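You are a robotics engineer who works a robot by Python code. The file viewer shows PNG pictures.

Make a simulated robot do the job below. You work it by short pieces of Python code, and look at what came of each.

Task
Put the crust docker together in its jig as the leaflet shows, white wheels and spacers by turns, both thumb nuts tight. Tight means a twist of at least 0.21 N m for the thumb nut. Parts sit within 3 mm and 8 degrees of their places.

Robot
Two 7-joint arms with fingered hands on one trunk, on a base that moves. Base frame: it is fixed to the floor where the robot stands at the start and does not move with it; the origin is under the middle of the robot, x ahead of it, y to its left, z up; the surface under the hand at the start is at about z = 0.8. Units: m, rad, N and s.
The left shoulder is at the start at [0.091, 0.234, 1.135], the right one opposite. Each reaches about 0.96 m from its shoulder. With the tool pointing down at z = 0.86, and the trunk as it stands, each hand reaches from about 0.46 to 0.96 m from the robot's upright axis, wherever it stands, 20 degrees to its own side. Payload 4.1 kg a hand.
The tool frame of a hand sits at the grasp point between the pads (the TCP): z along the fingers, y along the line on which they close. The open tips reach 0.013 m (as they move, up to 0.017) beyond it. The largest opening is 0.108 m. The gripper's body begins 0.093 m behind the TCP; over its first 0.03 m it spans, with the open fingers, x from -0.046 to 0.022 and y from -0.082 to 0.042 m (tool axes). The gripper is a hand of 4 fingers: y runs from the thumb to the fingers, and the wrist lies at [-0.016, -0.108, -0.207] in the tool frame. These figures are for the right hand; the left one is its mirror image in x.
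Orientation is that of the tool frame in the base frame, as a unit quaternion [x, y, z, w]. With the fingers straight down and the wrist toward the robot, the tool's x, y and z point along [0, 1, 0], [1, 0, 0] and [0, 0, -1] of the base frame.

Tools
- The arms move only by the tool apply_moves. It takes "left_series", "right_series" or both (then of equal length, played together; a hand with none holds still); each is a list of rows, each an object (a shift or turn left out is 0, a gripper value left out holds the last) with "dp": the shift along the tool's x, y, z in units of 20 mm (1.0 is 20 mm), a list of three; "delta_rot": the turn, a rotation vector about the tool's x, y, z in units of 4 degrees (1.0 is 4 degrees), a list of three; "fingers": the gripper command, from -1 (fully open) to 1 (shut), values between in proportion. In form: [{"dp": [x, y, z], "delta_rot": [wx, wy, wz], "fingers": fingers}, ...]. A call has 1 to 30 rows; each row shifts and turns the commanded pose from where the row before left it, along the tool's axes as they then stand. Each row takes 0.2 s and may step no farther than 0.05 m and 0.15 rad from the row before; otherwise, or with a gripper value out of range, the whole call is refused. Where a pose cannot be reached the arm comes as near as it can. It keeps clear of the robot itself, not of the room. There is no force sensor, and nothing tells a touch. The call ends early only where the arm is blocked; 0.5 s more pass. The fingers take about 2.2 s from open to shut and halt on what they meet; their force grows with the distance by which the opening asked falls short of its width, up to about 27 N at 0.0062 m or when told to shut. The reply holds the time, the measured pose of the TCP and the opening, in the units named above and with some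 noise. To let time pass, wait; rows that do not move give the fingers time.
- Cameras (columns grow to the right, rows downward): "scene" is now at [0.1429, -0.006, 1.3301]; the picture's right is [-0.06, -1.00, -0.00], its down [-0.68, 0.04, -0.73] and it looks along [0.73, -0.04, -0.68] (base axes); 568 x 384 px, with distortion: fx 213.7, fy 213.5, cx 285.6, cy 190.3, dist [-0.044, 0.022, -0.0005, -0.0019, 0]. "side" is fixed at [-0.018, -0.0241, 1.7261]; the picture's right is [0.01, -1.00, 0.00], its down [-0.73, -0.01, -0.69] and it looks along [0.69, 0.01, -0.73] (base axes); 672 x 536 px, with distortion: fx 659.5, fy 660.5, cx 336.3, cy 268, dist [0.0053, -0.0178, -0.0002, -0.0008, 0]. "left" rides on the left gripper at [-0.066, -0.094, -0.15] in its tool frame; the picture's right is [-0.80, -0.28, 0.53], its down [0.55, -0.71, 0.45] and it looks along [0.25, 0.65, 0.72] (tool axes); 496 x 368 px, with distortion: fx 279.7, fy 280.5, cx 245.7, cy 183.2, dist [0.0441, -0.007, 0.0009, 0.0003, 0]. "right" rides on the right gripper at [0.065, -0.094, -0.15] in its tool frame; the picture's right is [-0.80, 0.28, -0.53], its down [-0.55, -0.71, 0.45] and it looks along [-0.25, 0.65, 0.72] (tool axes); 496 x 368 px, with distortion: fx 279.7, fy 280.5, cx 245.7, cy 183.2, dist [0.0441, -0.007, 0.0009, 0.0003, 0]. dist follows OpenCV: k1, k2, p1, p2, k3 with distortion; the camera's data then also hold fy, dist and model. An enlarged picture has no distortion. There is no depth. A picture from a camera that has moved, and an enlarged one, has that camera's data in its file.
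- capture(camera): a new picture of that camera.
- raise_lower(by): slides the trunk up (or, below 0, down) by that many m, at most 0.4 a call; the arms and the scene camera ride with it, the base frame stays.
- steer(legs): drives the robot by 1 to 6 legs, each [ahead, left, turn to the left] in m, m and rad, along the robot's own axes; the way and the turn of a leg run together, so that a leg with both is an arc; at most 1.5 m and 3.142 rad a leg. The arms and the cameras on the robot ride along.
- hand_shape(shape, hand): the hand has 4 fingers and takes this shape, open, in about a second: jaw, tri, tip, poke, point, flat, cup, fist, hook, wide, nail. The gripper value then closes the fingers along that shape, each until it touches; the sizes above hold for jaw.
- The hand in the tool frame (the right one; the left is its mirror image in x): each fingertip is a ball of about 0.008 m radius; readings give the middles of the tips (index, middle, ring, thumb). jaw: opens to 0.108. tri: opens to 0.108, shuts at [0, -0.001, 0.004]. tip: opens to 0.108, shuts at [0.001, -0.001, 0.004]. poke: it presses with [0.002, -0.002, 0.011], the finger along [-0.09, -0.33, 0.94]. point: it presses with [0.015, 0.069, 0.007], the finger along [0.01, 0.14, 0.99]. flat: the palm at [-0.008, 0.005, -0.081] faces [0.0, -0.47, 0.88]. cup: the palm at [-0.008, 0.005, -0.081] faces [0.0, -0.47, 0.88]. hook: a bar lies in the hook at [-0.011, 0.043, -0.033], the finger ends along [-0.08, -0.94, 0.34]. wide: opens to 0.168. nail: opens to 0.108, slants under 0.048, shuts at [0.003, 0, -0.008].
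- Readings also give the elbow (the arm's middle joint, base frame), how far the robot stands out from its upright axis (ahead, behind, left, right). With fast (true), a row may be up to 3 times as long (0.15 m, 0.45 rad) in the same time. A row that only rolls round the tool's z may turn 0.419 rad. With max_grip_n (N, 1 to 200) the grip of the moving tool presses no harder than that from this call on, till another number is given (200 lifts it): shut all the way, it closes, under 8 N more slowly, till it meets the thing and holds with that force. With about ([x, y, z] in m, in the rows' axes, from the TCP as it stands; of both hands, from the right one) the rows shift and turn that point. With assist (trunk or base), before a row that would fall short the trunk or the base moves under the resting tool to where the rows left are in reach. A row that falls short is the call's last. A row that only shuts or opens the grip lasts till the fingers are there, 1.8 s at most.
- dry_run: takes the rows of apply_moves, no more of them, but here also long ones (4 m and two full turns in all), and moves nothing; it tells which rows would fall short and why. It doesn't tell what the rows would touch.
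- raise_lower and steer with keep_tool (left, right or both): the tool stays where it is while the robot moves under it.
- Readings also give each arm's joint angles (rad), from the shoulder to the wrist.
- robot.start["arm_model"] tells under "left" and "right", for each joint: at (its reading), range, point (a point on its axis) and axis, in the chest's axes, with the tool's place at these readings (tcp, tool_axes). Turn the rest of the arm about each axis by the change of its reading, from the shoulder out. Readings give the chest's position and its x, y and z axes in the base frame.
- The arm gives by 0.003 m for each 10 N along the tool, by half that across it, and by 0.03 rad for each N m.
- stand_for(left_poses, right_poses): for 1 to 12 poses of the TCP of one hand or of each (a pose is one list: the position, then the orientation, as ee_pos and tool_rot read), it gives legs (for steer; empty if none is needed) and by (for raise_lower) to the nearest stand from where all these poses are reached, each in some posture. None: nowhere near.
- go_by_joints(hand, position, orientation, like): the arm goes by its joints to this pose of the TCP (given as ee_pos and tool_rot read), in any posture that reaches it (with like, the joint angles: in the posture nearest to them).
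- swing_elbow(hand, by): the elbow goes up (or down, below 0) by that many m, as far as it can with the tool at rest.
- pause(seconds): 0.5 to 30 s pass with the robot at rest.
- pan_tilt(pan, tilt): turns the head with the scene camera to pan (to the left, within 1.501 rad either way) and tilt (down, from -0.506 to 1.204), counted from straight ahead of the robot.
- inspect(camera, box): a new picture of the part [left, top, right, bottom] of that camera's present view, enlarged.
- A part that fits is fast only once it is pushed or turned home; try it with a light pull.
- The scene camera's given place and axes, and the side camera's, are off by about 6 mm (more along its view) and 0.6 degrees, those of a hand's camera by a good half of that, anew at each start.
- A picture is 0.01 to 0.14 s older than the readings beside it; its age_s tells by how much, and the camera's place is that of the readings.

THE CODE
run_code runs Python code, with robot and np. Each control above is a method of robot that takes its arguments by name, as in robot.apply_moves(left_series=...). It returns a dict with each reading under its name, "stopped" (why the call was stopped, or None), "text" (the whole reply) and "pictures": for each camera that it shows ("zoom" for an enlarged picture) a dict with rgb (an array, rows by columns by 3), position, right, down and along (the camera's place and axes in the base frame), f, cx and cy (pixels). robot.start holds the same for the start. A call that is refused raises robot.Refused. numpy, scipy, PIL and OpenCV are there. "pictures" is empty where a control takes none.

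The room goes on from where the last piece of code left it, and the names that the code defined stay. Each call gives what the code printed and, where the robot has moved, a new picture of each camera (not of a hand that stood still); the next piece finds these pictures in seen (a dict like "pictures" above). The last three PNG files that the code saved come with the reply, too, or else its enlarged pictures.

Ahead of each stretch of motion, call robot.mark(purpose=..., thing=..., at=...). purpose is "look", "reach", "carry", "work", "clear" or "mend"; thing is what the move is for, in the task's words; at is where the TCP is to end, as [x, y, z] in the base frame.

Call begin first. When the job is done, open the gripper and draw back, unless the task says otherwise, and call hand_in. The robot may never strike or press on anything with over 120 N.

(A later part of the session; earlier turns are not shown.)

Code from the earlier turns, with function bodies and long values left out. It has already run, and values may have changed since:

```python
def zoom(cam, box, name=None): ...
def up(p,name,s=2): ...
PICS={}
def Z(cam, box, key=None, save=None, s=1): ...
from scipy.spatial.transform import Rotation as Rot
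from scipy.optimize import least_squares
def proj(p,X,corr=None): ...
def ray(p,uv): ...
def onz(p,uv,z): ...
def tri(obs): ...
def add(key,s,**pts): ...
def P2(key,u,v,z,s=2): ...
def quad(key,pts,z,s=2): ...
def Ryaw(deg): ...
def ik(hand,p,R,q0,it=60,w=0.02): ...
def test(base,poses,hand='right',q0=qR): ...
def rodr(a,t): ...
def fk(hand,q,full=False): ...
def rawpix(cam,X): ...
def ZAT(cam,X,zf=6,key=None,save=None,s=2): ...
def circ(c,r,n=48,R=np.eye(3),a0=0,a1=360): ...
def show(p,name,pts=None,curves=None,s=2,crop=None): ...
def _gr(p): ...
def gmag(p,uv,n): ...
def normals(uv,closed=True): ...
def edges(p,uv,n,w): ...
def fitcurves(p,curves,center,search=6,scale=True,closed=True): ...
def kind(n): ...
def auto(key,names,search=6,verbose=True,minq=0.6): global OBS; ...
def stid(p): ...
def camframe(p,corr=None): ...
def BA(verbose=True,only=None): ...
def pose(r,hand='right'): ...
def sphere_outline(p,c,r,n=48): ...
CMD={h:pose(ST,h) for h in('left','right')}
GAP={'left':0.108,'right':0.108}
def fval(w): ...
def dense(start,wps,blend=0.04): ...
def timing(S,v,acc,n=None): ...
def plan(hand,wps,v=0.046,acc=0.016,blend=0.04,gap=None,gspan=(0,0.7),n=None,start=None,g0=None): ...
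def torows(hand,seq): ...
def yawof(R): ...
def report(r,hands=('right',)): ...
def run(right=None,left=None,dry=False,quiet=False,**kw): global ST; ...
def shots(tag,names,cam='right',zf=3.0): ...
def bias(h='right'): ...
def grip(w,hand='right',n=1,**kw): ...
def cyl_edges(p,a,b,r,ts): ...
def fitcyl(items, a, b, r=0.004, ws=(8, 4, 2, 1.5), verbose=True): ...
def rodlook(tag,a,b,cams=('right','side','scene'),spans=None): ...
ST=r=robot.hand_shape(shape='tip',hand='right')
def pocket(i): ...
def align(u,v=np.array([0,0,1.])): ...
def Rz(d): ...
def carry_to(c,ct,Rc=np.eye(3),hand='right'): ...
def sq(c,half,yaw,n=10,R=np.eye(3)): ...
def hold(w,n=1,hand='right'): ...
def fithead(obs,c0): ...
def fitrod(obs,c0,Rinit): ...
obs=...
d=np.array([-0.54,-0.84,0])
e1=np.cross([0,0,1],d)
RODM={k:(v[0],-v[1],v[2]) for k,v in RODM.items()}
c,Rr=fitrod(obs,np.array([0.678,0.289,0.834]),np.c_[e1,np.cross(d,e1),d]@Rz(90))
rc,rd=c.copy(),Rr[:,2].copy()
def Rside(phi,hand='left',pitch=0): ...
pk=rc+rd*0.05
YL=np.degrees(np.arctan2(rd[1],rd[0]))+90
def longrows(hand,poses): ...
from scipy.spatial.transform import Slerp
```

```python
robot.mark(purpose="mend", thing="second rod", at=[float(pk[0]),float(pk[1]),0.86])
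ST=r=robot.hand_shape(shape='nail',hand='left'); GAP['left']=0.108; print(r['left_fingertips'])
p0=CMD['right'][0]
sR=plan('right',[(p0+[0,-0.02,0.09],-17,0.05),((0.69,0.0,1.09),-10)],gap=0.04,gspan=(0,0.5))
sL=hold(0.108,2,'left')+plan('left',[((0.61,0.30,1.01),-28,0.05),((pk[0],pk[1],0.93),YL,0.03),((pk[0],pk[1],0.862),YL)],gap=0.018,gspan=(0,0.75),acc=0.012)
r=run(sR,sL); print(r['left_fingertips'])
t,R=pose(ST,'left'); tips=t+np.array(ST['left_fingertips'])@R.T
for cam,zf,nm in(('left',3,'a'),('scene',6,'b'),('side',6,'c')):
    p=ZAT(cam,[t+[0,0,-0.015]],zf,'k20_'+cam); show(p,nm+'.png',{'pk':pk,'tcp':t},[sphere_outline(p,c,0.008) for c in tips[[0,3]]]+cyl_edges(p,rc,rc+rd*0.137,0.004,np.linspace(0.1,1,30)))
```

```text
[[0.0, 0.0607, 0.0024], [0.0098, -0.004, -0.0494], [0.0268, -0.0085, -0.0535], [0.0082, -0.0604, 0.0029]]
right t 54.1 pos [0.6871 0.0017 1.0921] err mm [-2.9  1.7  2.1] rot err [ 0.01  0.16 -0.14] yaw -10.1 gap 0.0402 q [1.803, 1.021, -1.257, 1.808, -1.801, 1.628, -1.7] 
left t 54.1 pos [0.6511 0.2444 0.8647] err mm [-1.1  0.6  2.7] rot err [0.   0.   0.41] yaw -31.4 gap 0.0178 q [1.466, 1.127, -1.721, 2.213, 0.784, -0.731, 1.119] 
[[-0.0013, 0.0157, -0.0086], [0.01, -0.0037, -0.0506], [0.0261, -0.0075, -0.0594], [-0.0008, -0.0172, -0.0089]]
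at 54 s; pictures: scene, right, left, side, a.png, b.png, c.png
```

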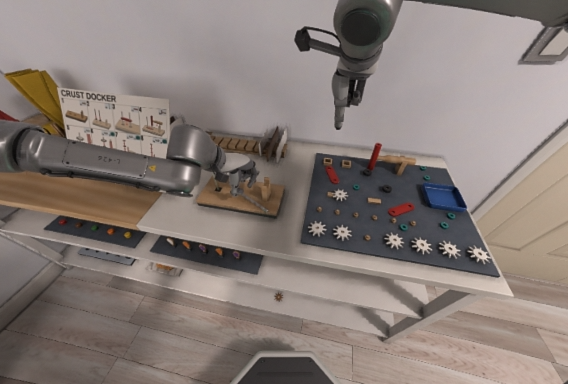

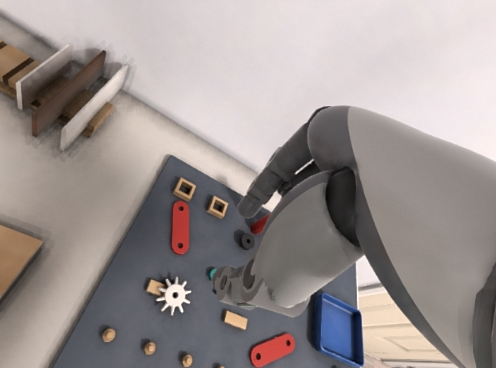

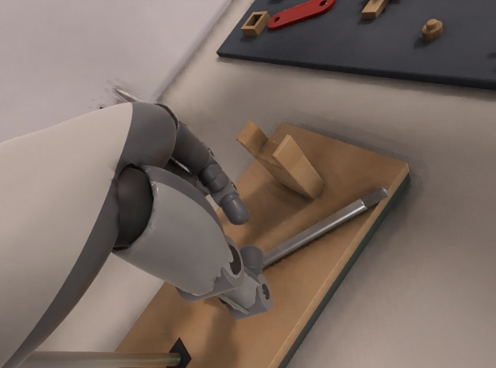

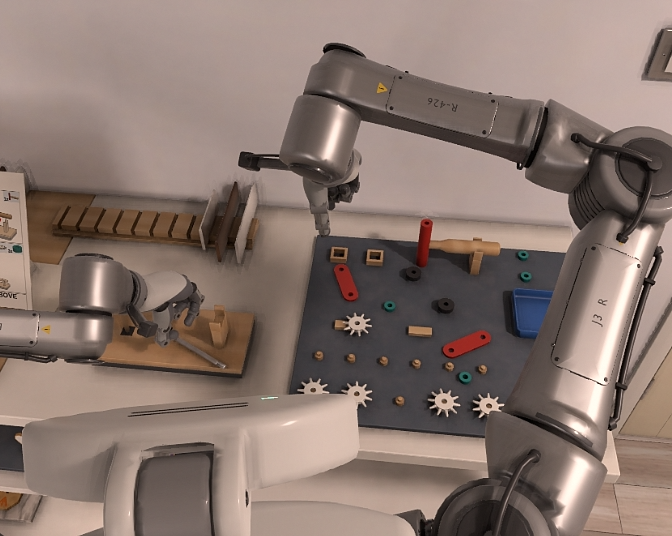

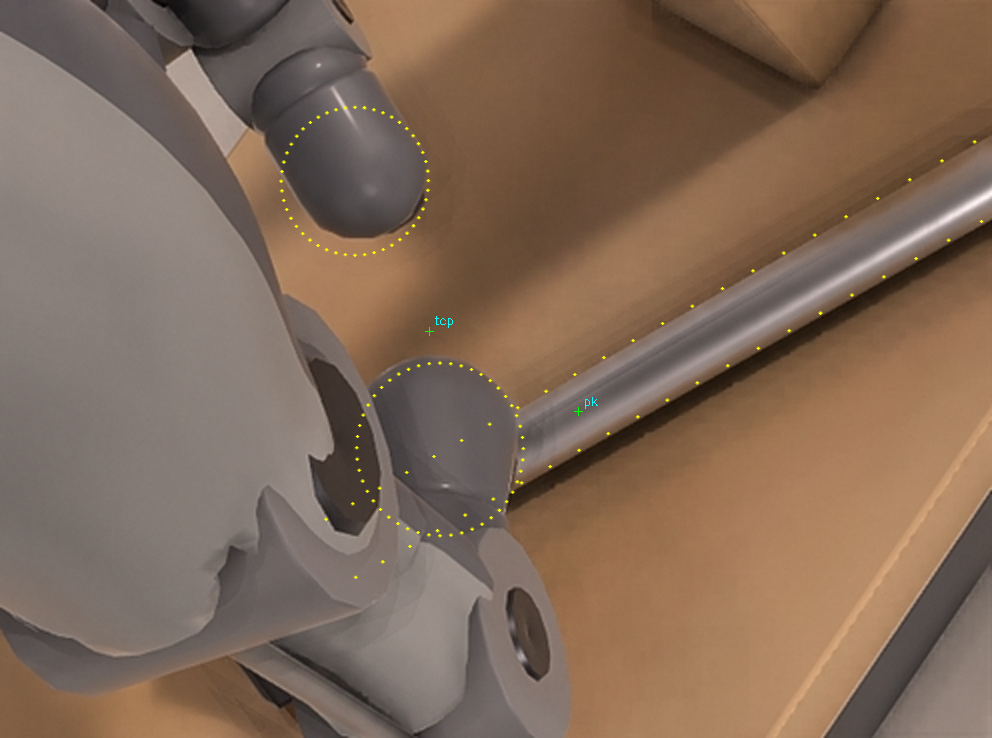

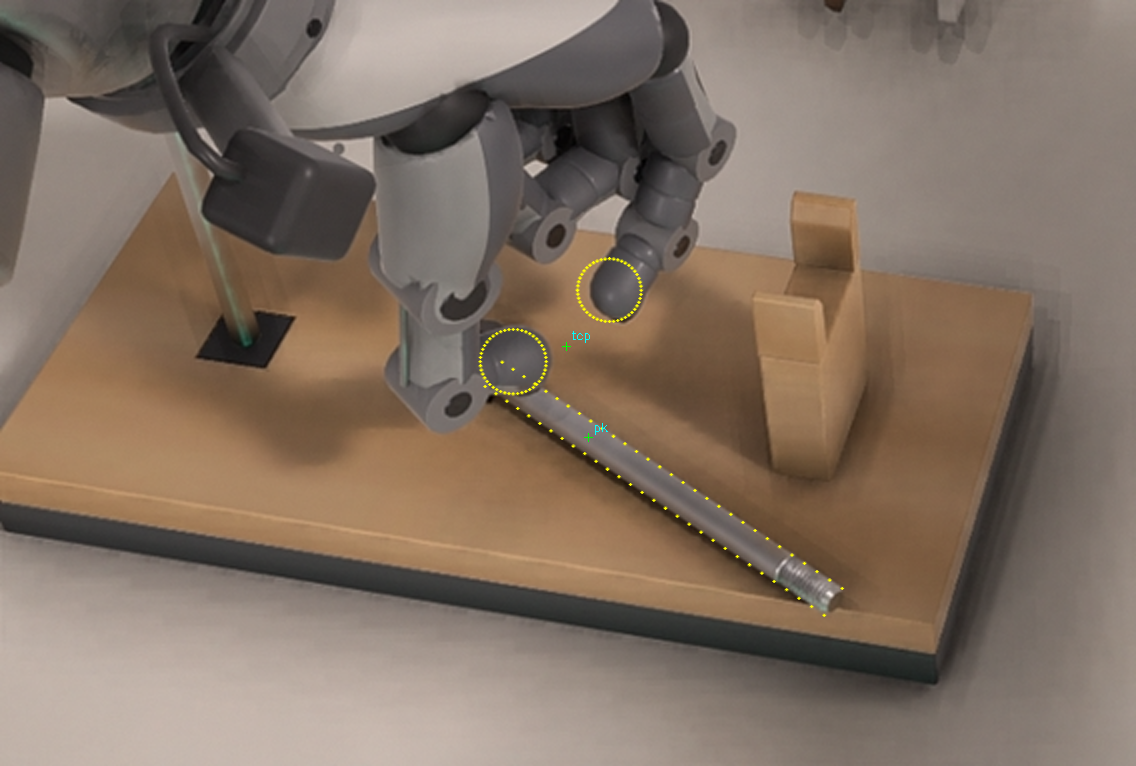

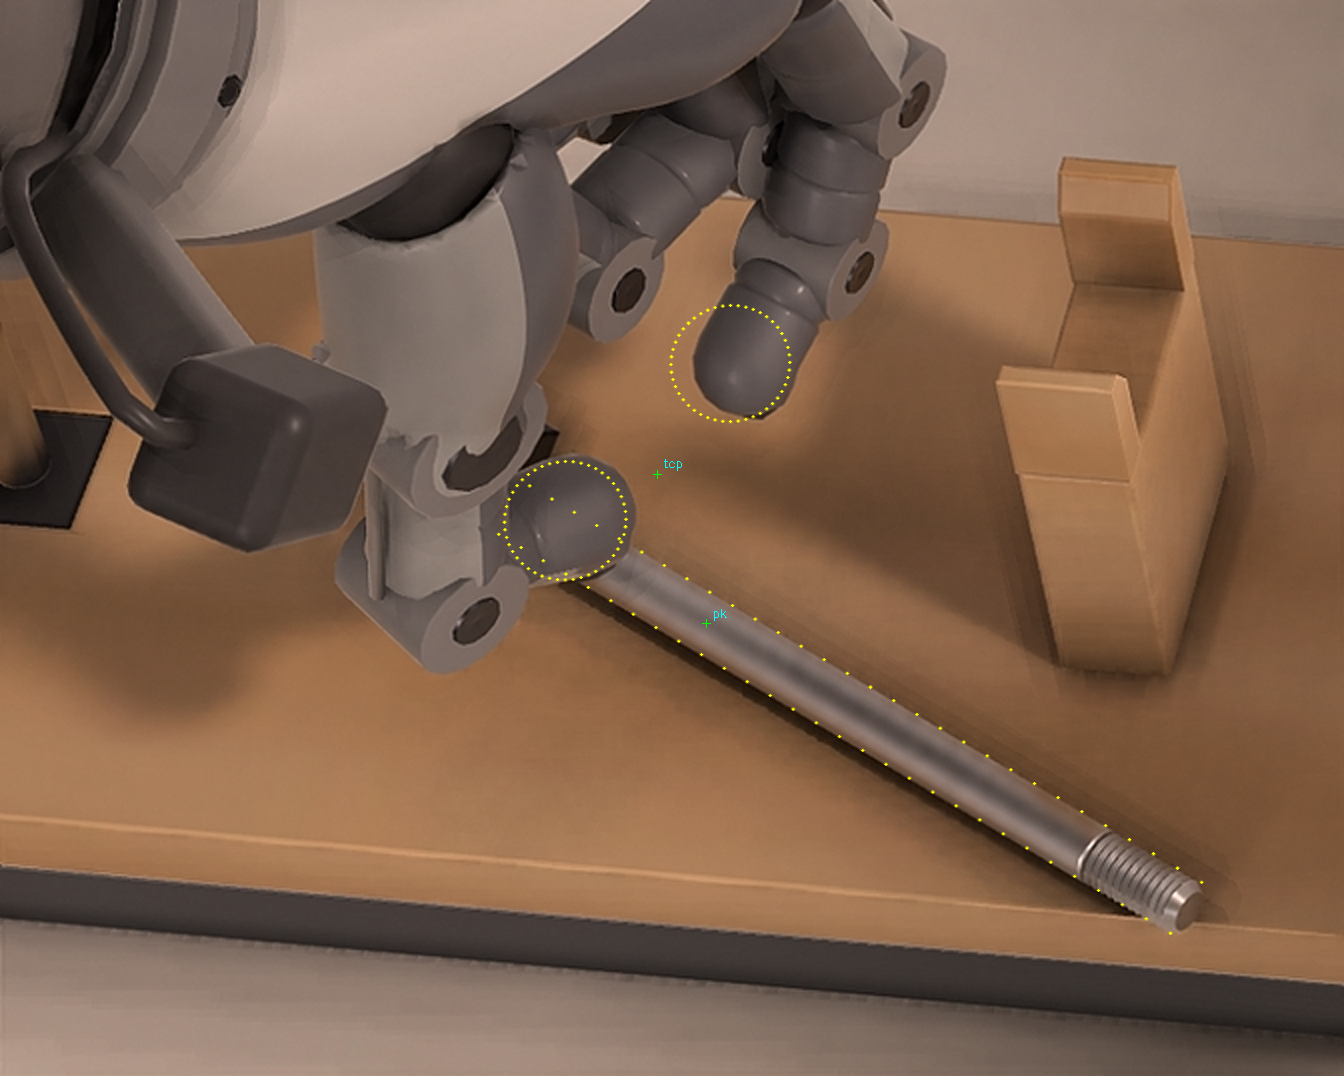

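```python
p0,R=CMD['left']
tg=p0+R[:,1]*0.0013; tg[2]=0.8235-0.002
r=run(left=plan('left',[(tg,R)],v=0.012,acc=0.005)); print(r['left_fingertips'])
t,R=pose(ST,'left'); tips=t+np.array(ST['left_fingertips'])@R.T
for cam,zf,nm in(('left',4,'a'),('scene',8,'b'),('side',9,'c')):
    p=ZAT(cam,[t+[0,0,0.005]],zf,'k21_'+cam); show(p,nm+'.png',None,None,s=2 if cam!='side' else 1)
```

```text
left t 55.6 pos [0.6523 0.2431 0.8258] err mm [-1.  -0.   4.3] rot err [ 0.01 -0.26  0.26] yaw -31.6 gap 0.0191 q [1.37, 1.086, -1.712, 2.166, 0.684, -0.721, 1.141] 
[[-0.0013, 0.0157, -0.0086], [0.01, -0.0037, -0.0506], [0.0261, -0.0075, -0.0594], [-0.0008, -0.0172, -0.0089]]
at 56 s; pictures: scene, left, side, a.png, b.png, c.png
```

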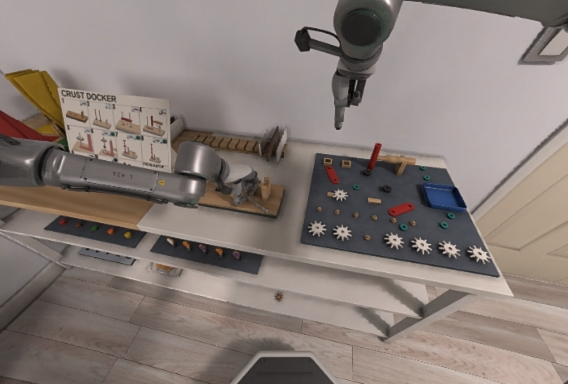

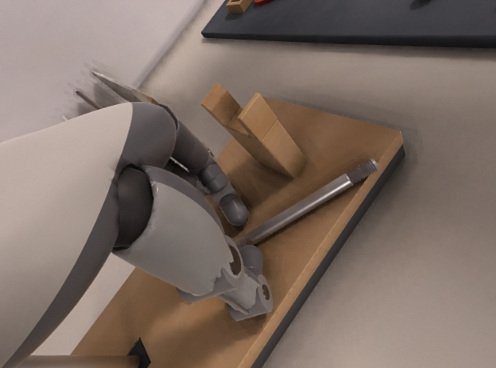

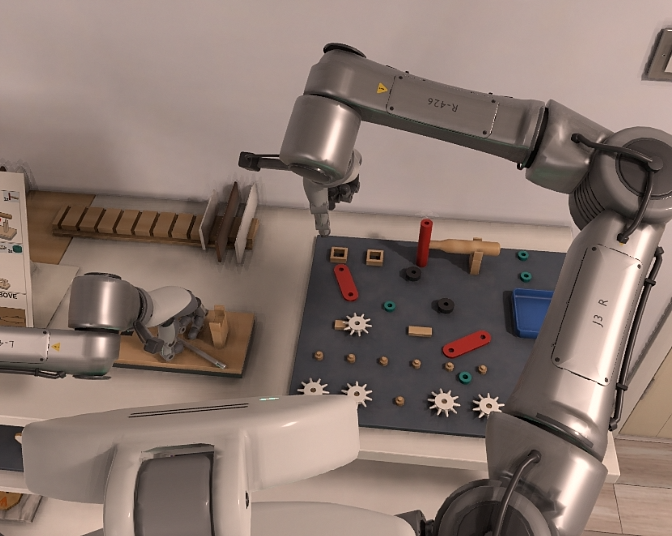

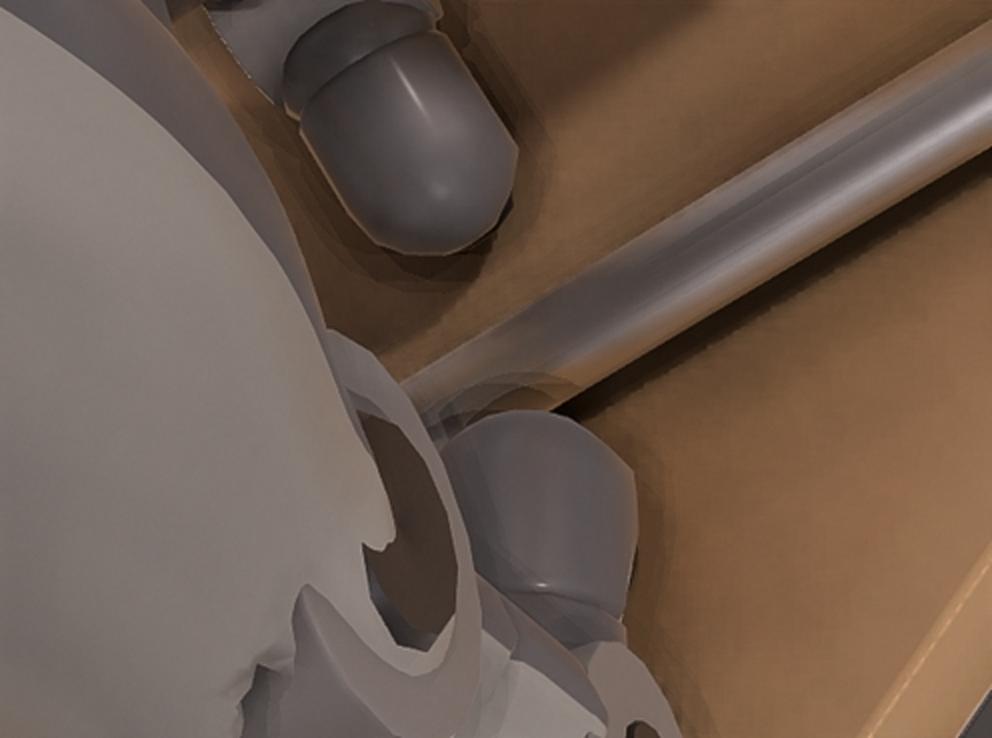

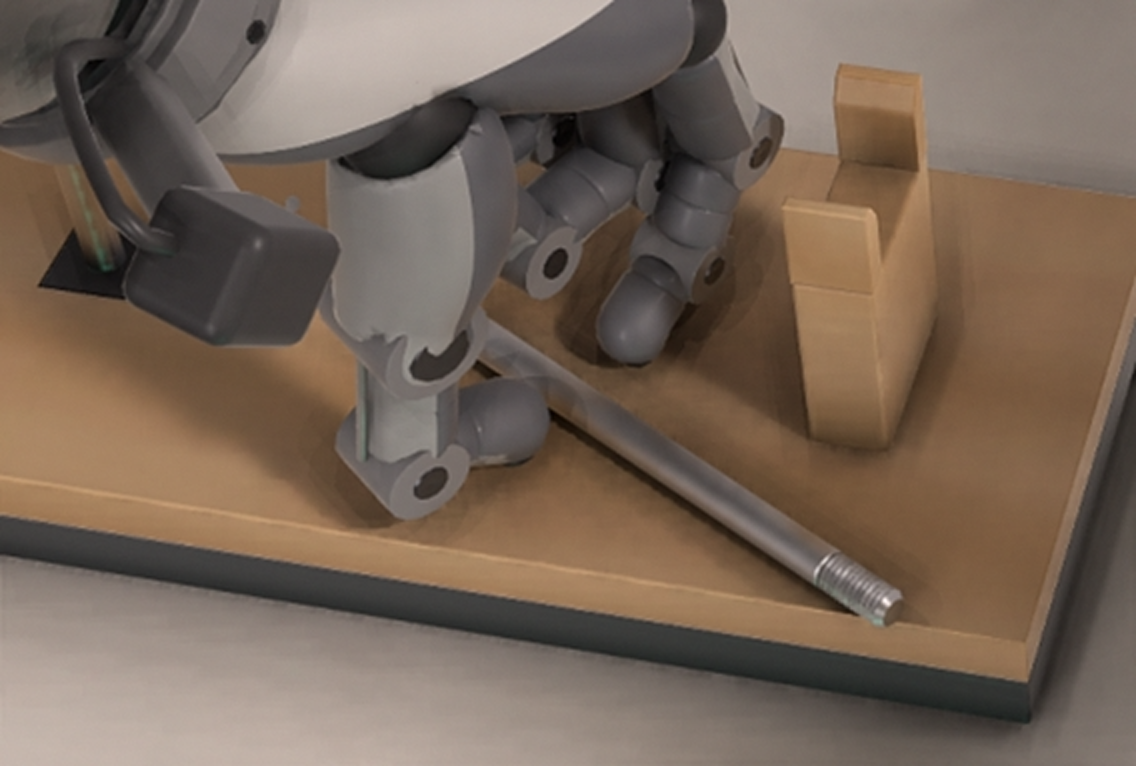

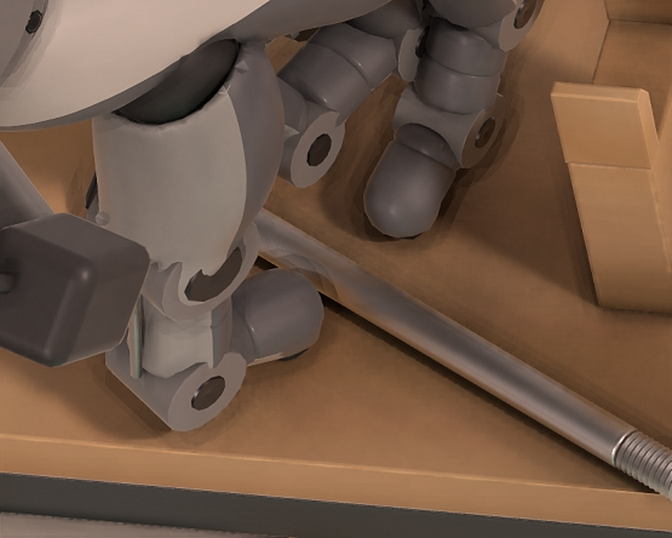

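```python
r=grip(0.0,'left',max_grip_n=5)
for cam,zf,nm in(('left',4,'a'),):
    p=ZAT(cam,[t+[0,0,0.005]],zf,'k22_'+cam); show(p,nm+'.png',None,None)
p0,R=CMD['left']
r=run(left=[(p0+[0,0,0.008*i],R,0.0) for i in (1,2,3,4)]); print(r['left_fingertips'])
t,R=pose(ST,'left')
for cam,zf,nm in(('left',3,'b'),('side',6,'c')):
    p=ZAT(cam,[t+rd*0.015],zf,'k23_'+cam); show(p,nm+'.png',None,None,s=2 if cam!='side' else 1)
```

```text
left t 56.3 pos [0.6534 0.2424 0.826 ] err mm [ 0.1 -0.7  4.5] rot err [-0.14 -0.21  0.26] yaw -31.6 gap 0.0077 q [1.368, 1.086, -1.71, 2.166, 0.681, -0.719, 1.141] 
[[-0.0027, 0.0115, -0.0081], [0.01, -0.0037, -0.0506], [0.0261, -0.0075, -0.0594], [-0.0018, -0.0104, -0.0088]]
left t 57.6 pos [0.6522 0.242  0.8544] err mm [-1.1 -1.1  0.9] rot err [ 0.06 -0.1   0.26] yaw -31.6 gap 0.0003 q [1.452, 1.117, -1.726, 2.203, 0.761, -0.724, 1.127] 
[[-0.0031, 0.0064, -0.0065], [0.009, -0.0052, -0.0511], [0.0261, -0.0075, -0.0594], [-0.0021, -0.0064, -0.0083]]
at 58 s; pictures: scene, left, side, a.png, b.png, c.png
```

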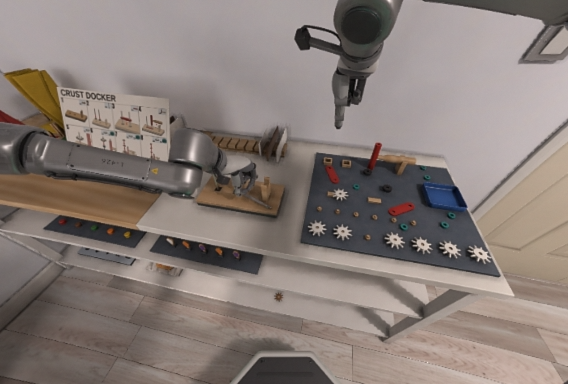

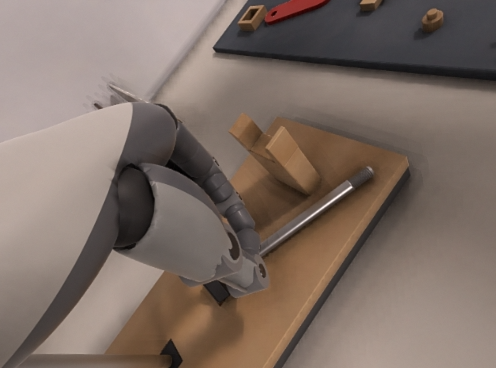

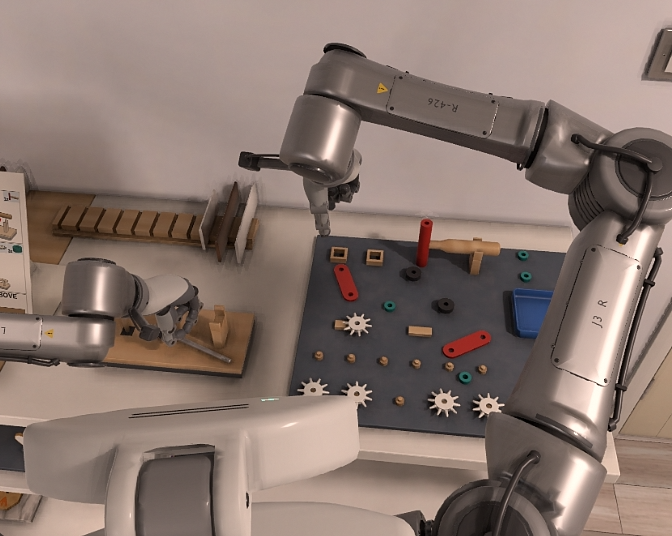

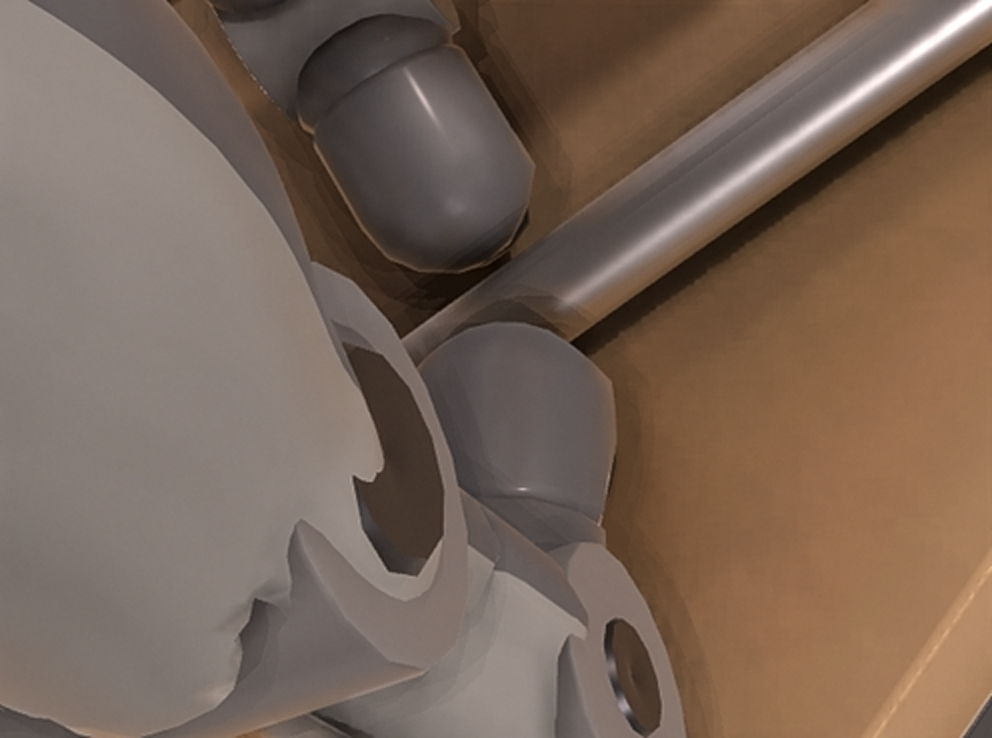

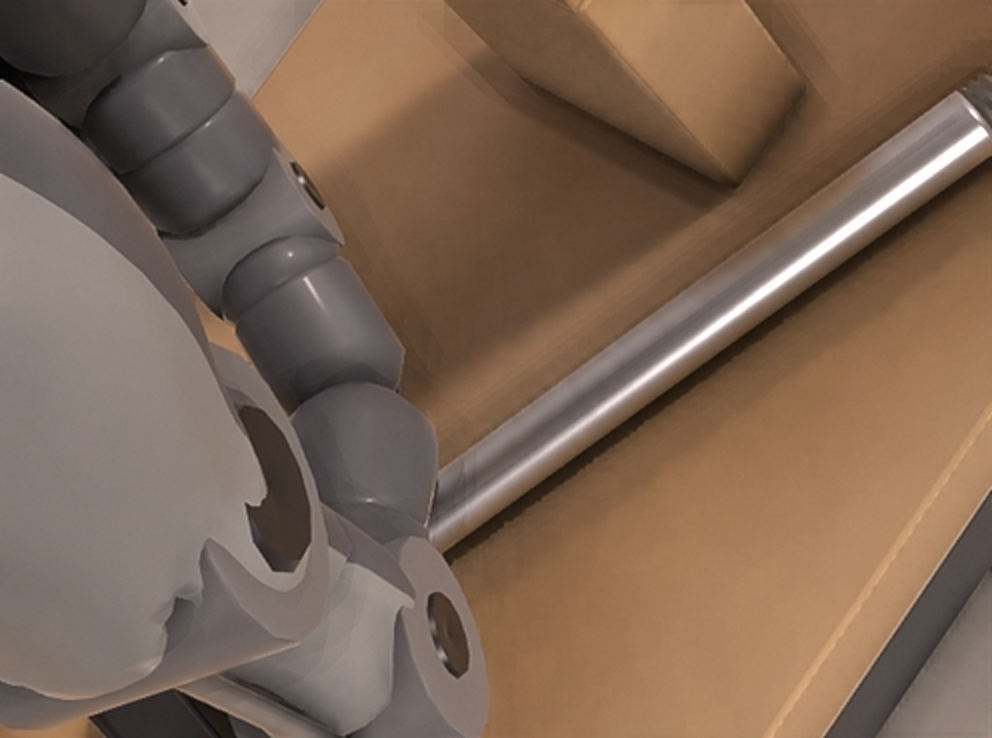

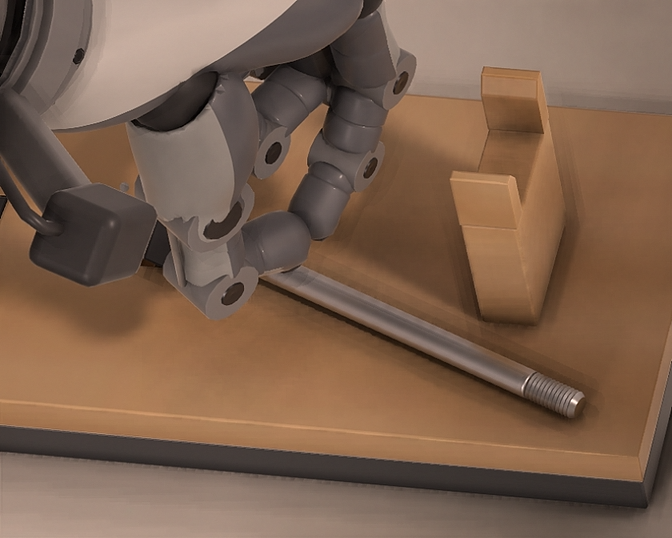

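```python
pS=ZAT('side',[rc+rd*0.07],6,'k24_side'); pL=ZAT('left',[rc+rd*0.1],2.5,'k24_left'); pC=ZAT('scene',[rc+rd*0.07],7,'k24_scene')
def fitlying(items,a,b,ws=(10,6,3,1.5),z=None):
    a=np.array(a,float);b=np.array(b,float); d=(b-a)/np.linalg.norm(b-a); e=np.cross([0,0,1],d)
    for w in ws:
        data=[]
        for p,t0,t1 in items:
            ts=np.linspace(t0,t1,30)
            for j,E in enumerate(cyl_edges(p,a,b,0.004,ts)):
                uv=proj(p,E); n=normals(uv,False); t,gm=edges(p,uv,n,w); data.append((p,ts,j,uv+t[:,None]*n,n,np.minimum(gm/(np.median(gm)+1e-6),1)))
        def f(x):
            A=a+e*x[0];B=b+e*x[1]
            return np.concatenate([((proj(p,cyl_edges(p,A,B,0.004,ts)[j])-q)*n).sum(1)*wt for p,ts,j,q,n,wt in data])
        s=least_squares(f,np.zeros(2),loss='cauchy',f_scale=0.7,x_scale=1e-3); a=a+e*s.x[0]; b=b+e*s.x[1]
    return a,b
tipn=P2('k23_side',578,404,0.830,1); print(tipn)
a,b=fitlying([(pS,0.45,0.85),(pC,0.45,0.85)],[0.6785,0.2862,0.8302],tipn); print(a,b,np.linalg.norm(b-a))
rc2=a; rd2=(b-a)/np.linalg.norm(b-a); print(np.degrees(np.arctan2(rd2[1],rd2[0])))
for p,nm in((pS,'a'),(pL,'b'),(pC,'c')): show(p,nm+'.png',None,cyl_edges(p,a,b,0.004,np.linspace(0.1,1,30)),s=1 if p is pS else 2)
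```

```text
[0.6171 0.1619 0.83  ]
[0.6783 0.2863 0.8302] [0.6168 0.162  0.83  ] 0.13865196343767106
-116.31609437683315
at 58 s; pictures: a.png, b.png, c.png
```

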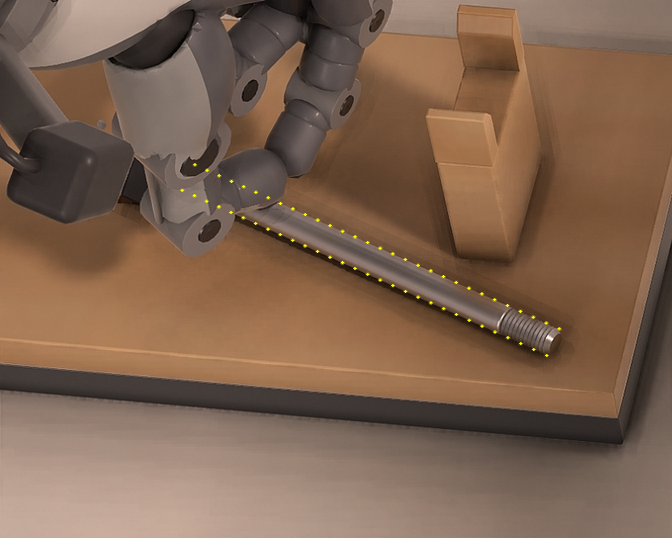

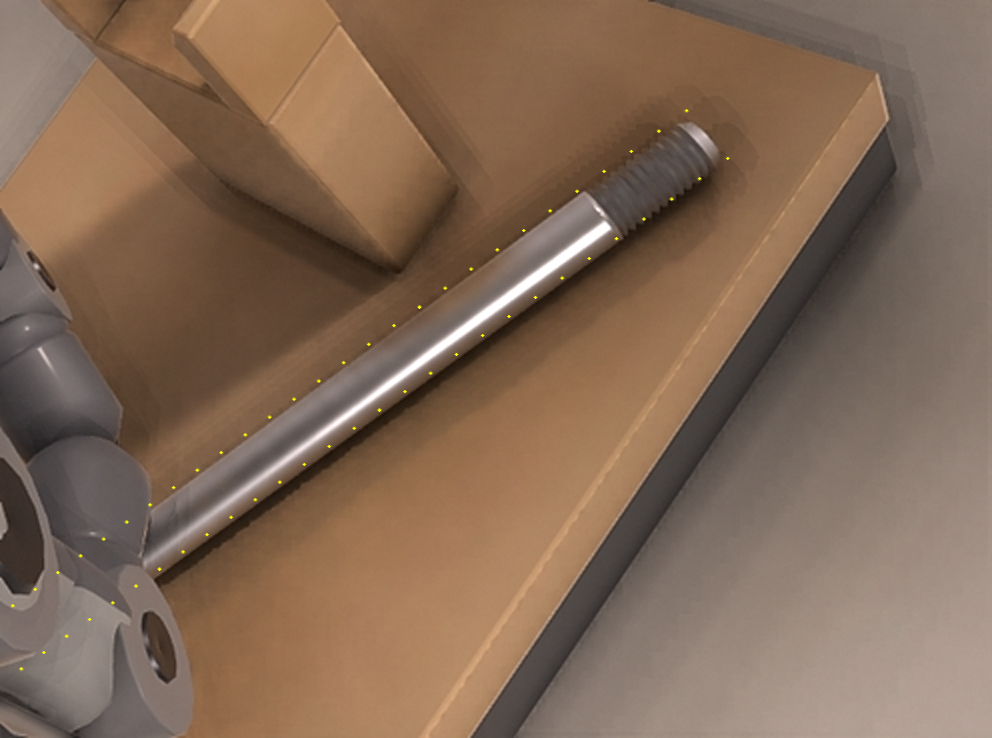

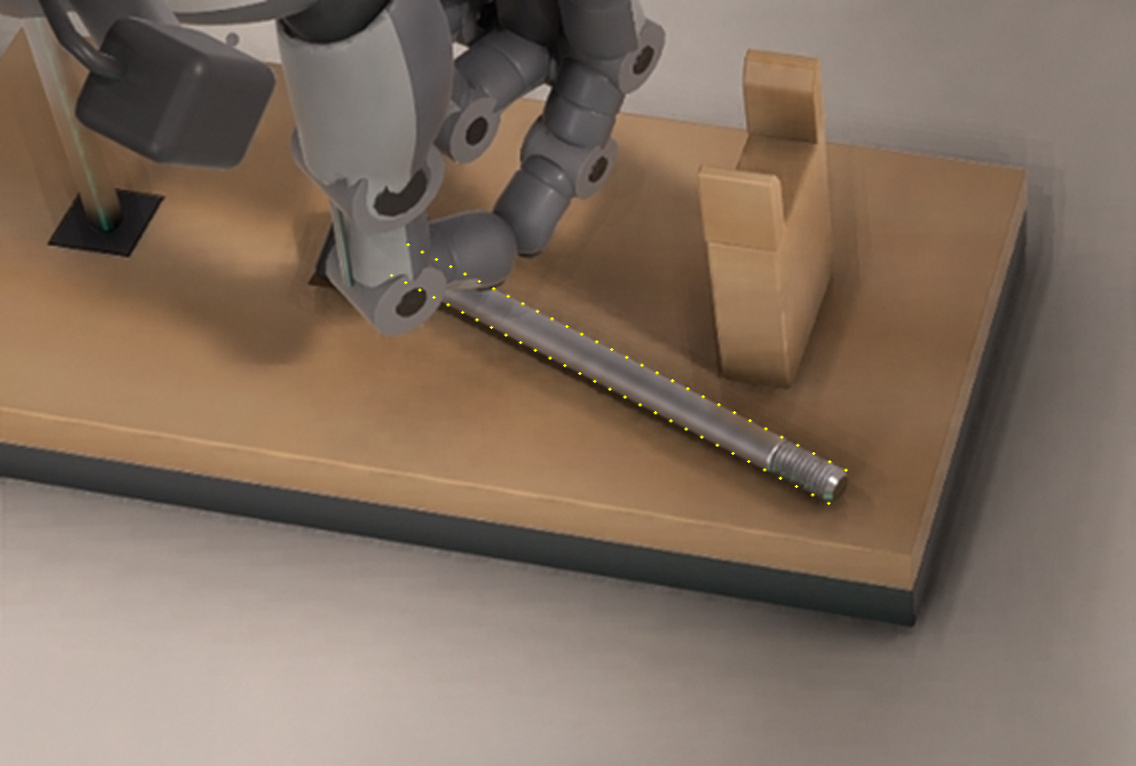

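```python
def T3(**o): return tri([(PICS[k],((u+.5)/2-.5,(v+.5)/2-.5)) for k,(u,v) in o.items()])
t20=np.array([0.6511,0.2444,0.8647]); R20=Ryaw(-31.4)
print('thumb IP cap',R20.T@(T3(k20_left=(528,635),k20_side=(476,620),k20_scene=(458,404))-t20))
print('thumb MCP cap',R20.T@(T3(k20_left=(347,445),k20_side=(485,455),k20_scene=(464,300))-t20))
print('index DIP cap',R20.T@(T3(k20_left=(345,5),k20_side=(860,272),k20_scene=(682,245))-t20))
t,R=pose(ST,'left'); tips=t+np.array(ST['left_fingertips'])@R.T
p=ZAT('right',[t],6,'k24_right'); print(rawpix('right',t)); 
p=ZAT('side',[t+[0,0,0.008]],14,'k24s2'); show(p,'a.png',None,[sphere_outline(p,c,0.008) for c in tips[[0,3]]])
p=ZAT('left',[t+[0,0,0.008]],7,'k24l2'); show(p,'b.png',None,[sphere_outline(p,c,0.008) for c in tips[[0,3]]])
t,R=pose(ST,'right'); p=ZAT('scene',[t],10,'k24c2'); show(p,'c.png')
```

```text
thumb IP cap [-0.0057 -0.0389 -0.0145]
thumb MCP cap [-0.0131 -0.0354 -0.0511]
index DIP cap [-0.0083  0.0357 -0.0123]
[[-147.2475  264.1352]]
at 58 s; pictures: a.png, b.png, c.png
```

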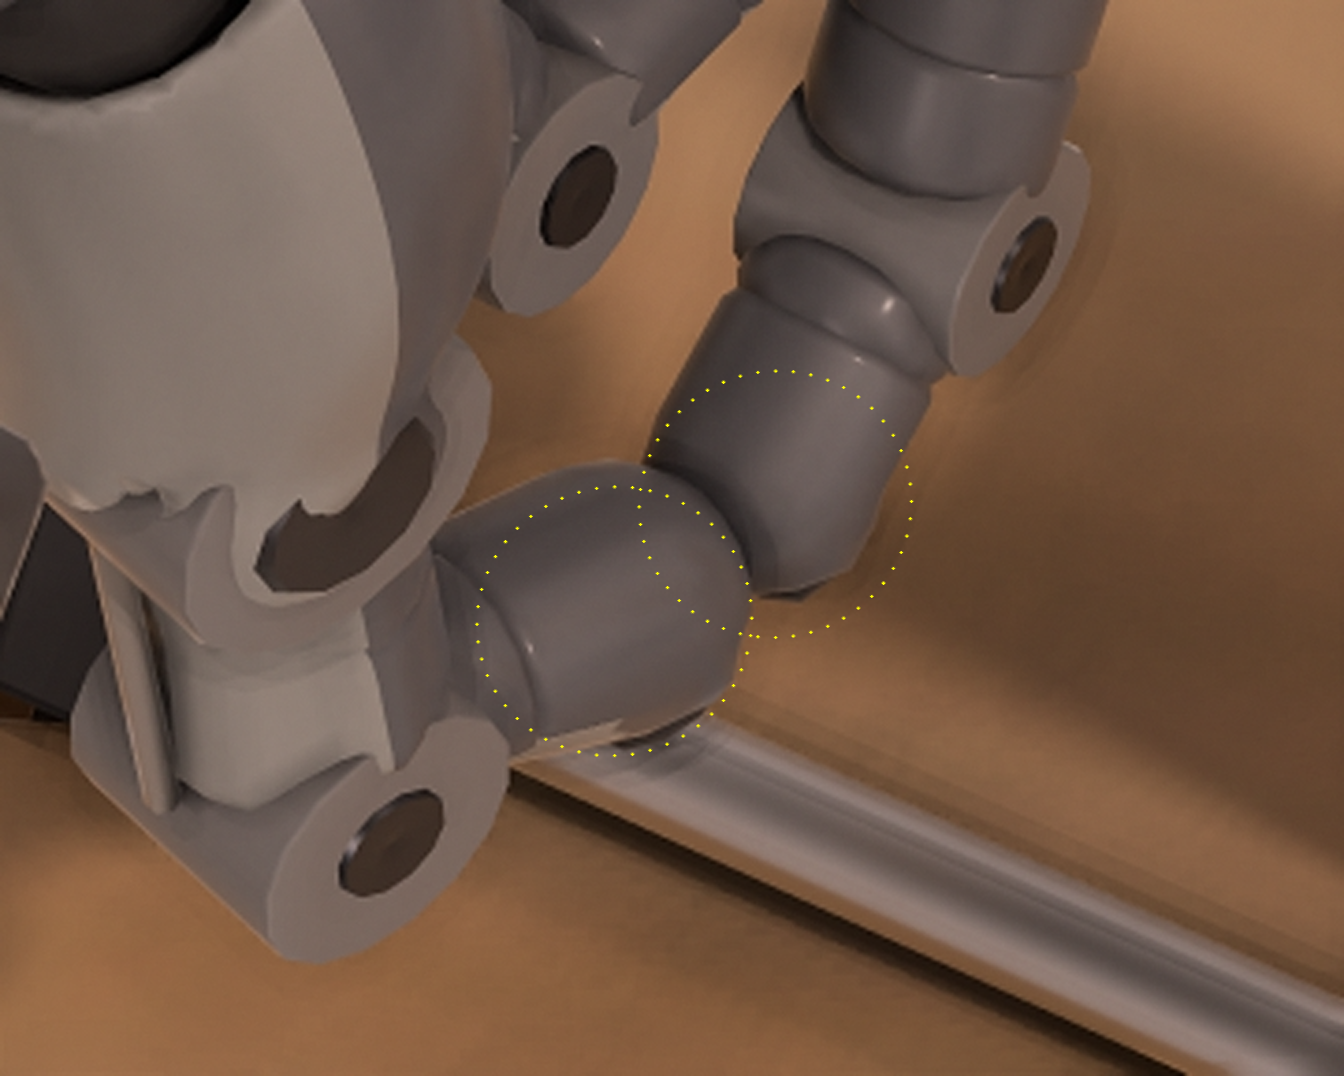

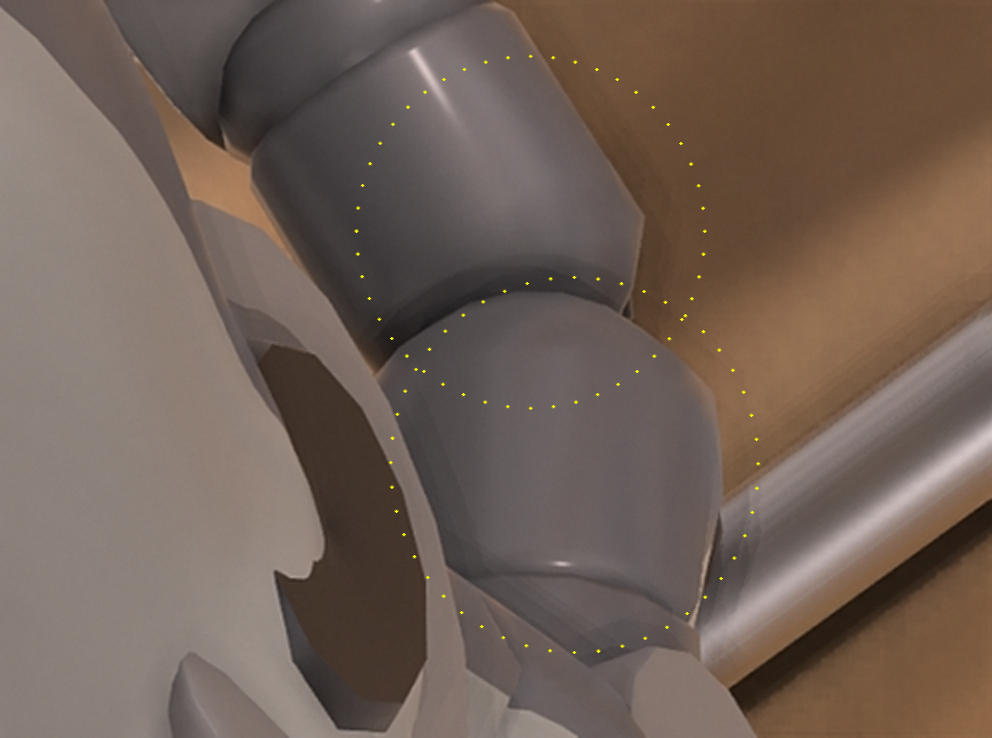

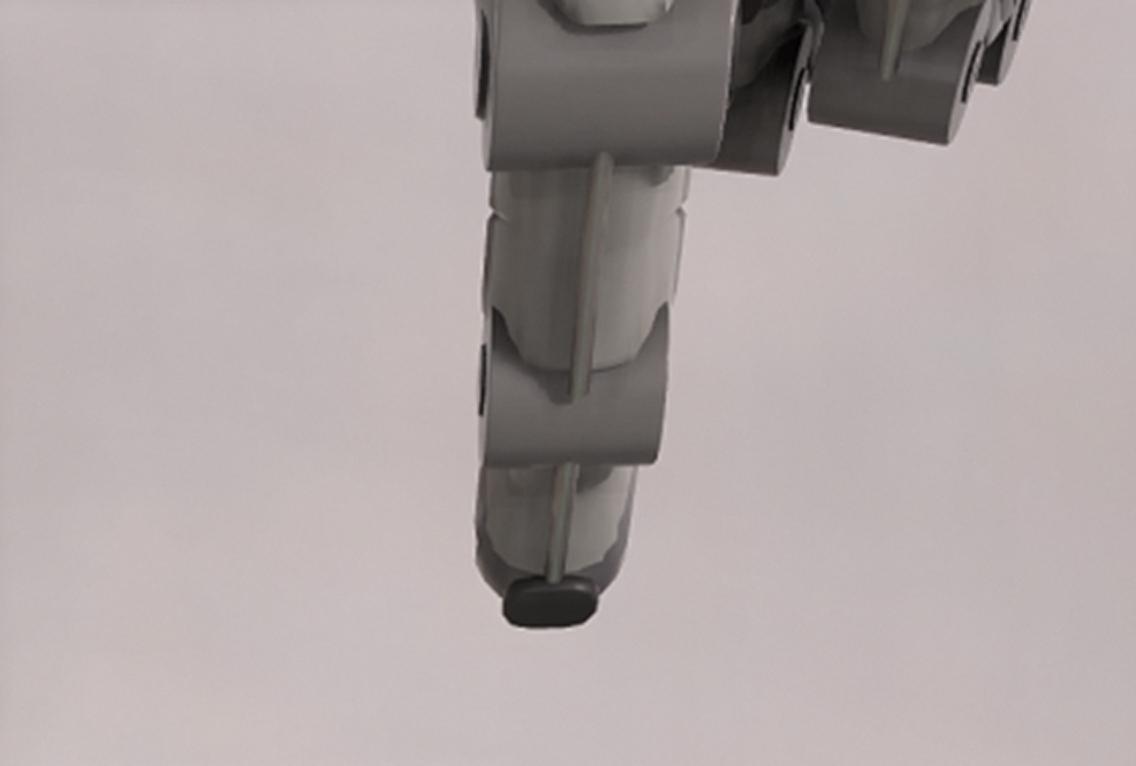

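```python
robot.mark(purpose="mend", thing="second rod", at=[0.655,0.244,0.826])
YL=-26.3; pk=rc2+rd2*0.05; RL=Ryaw(YL)
g=pk-RL@np.array([-0.0025,0.0018,0]); g[2]=0.822
bL=np.array([-0.001,0,0])
seq=plan('left',[(g-bL+[0,0,0.018],YL,0.004),(g-bL,YL)],v=0.008,acc=0.005,gap=0.02,gspan=(0,0.3))
r=run(left=seq); print(r['left_fingertips'])
r=grip(0.0,'left',n=4,max_grip_n=8)
t,R=pose(ST,'left')
for cam,zf,nm in(('left',5,'a'),('side',12,'b')):
    p=ZAT(cam,[t+[0,0,0.005]],zf,'k25_'+cam); show(p,nm+'.png',None,None,s=2 if cam!='side' else 1)
```

```text
left t 59.7 pos [0.6567 0.2436 0.8265] err mm [ 0.1 -0.9  4.5] rot err [-0.23 -0.28 -0.1 ] yaw -26.4 gap 0.0212 q [1.361, 1.079, -1.7, 2.173, 0.649, -0.785, 1.239] 
[[-0.0019, 0.0169, -0.0081], [0.0078, -0.0038, -0.0513], [0.0261, -0.0075, -0.0594], [-0.0017, -0.0184, -0.0082]]
left t 61.0 pos [0.657  0.2432 0.8264] err mm [ 0.4 -1.3  4.4] rot err [-0.23 -0.28 -0.1 ] yaw -26.4 gap 0.0054 q [1.363, 1.077, -1.7, 2.171, 0.651, -0.785, 1.239] 
[[-0.0039, 0.0105, -0.0078], [0.0091, -0.0041, -0.0514], [0.0261, -0.0075, -0.0594], [-0.002, -0.0099, -0.0094]]
at 61 s; pictures: scene, left, side, a.png, b.png
```

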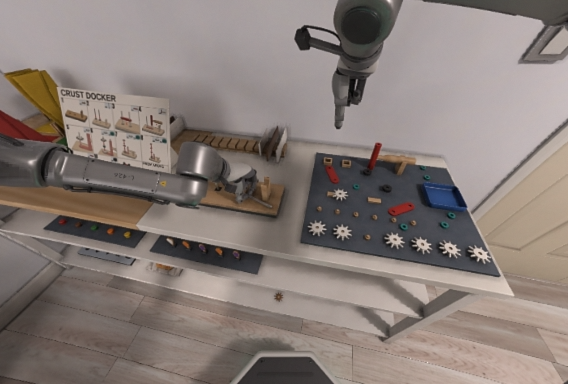

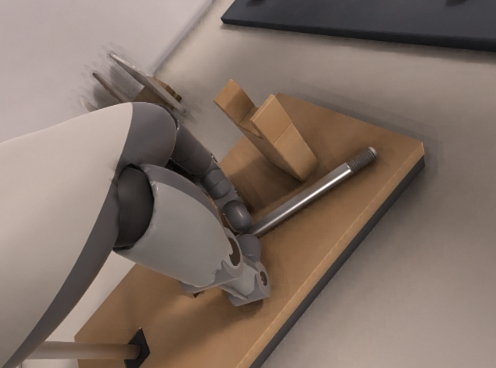

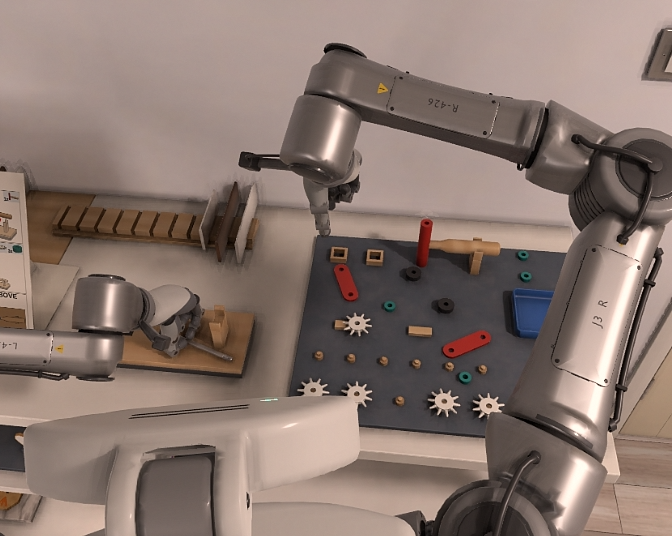

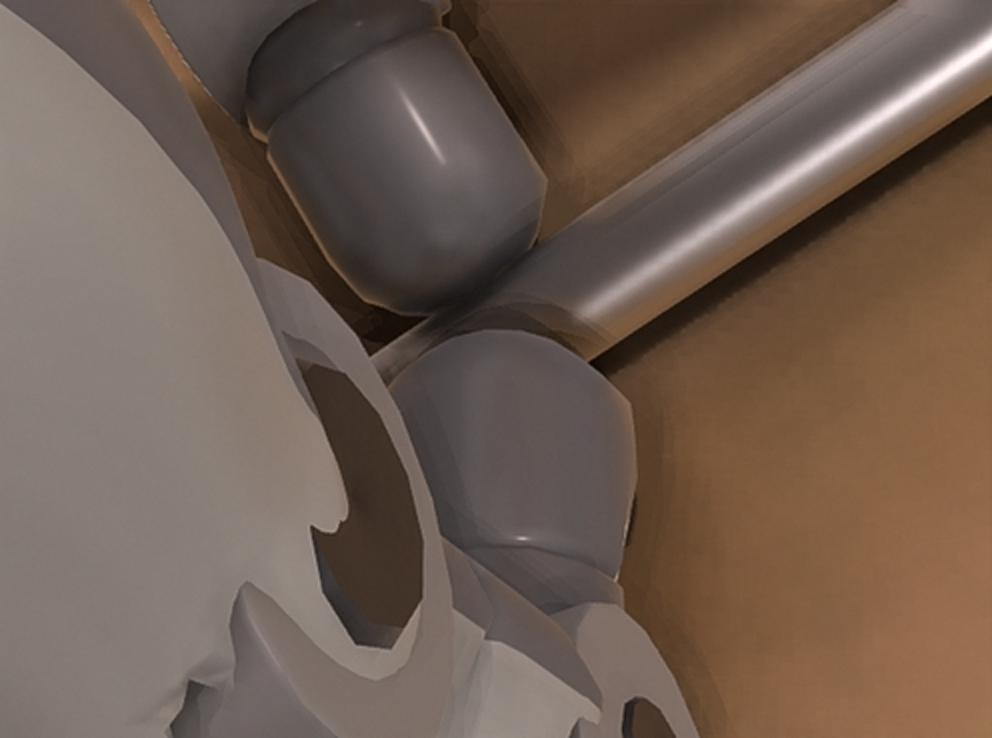

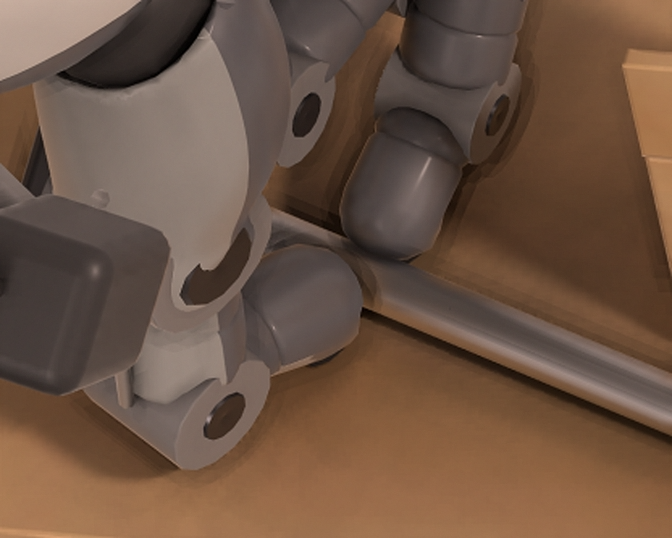

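```python
p0,R=CMD['left']
r=run(left=[(p0+[0,0,h],R,0.0) for h in (0.0015,0.003,0.005,0.008,0.012,0.016)]); print(r['left_fingertips'])
t,R=pose(ST,'left')
for cam,zf,nm in(('left',3,'a'),('side',6,'b')):
    p=ZAT(cam,[t+rd*0.015],zf,'k26_'+cam); show(p,nm+'.png',None,None,s=2)
```

```text
left t 62.7 pos [0.6562 0.2437 0.8394] err mm [-0.4 -0.8  1.4] rot err [-0.1  -0.06 -0.26] yaw -26.6 gap 0.0014 q [1.391, 1.091, -1.695, 2.19, 0.689, -0.794, 1.227] 
[[-0.0033, 0.0085, -0.0089], [0.0082, -0.0024, -0.0629], [0.0268, -0.005, -0.0713], [-0.0018, -0.0089, -0.0084]]
at 63 s; pictures: scene, left, side, a.png, b.png
```

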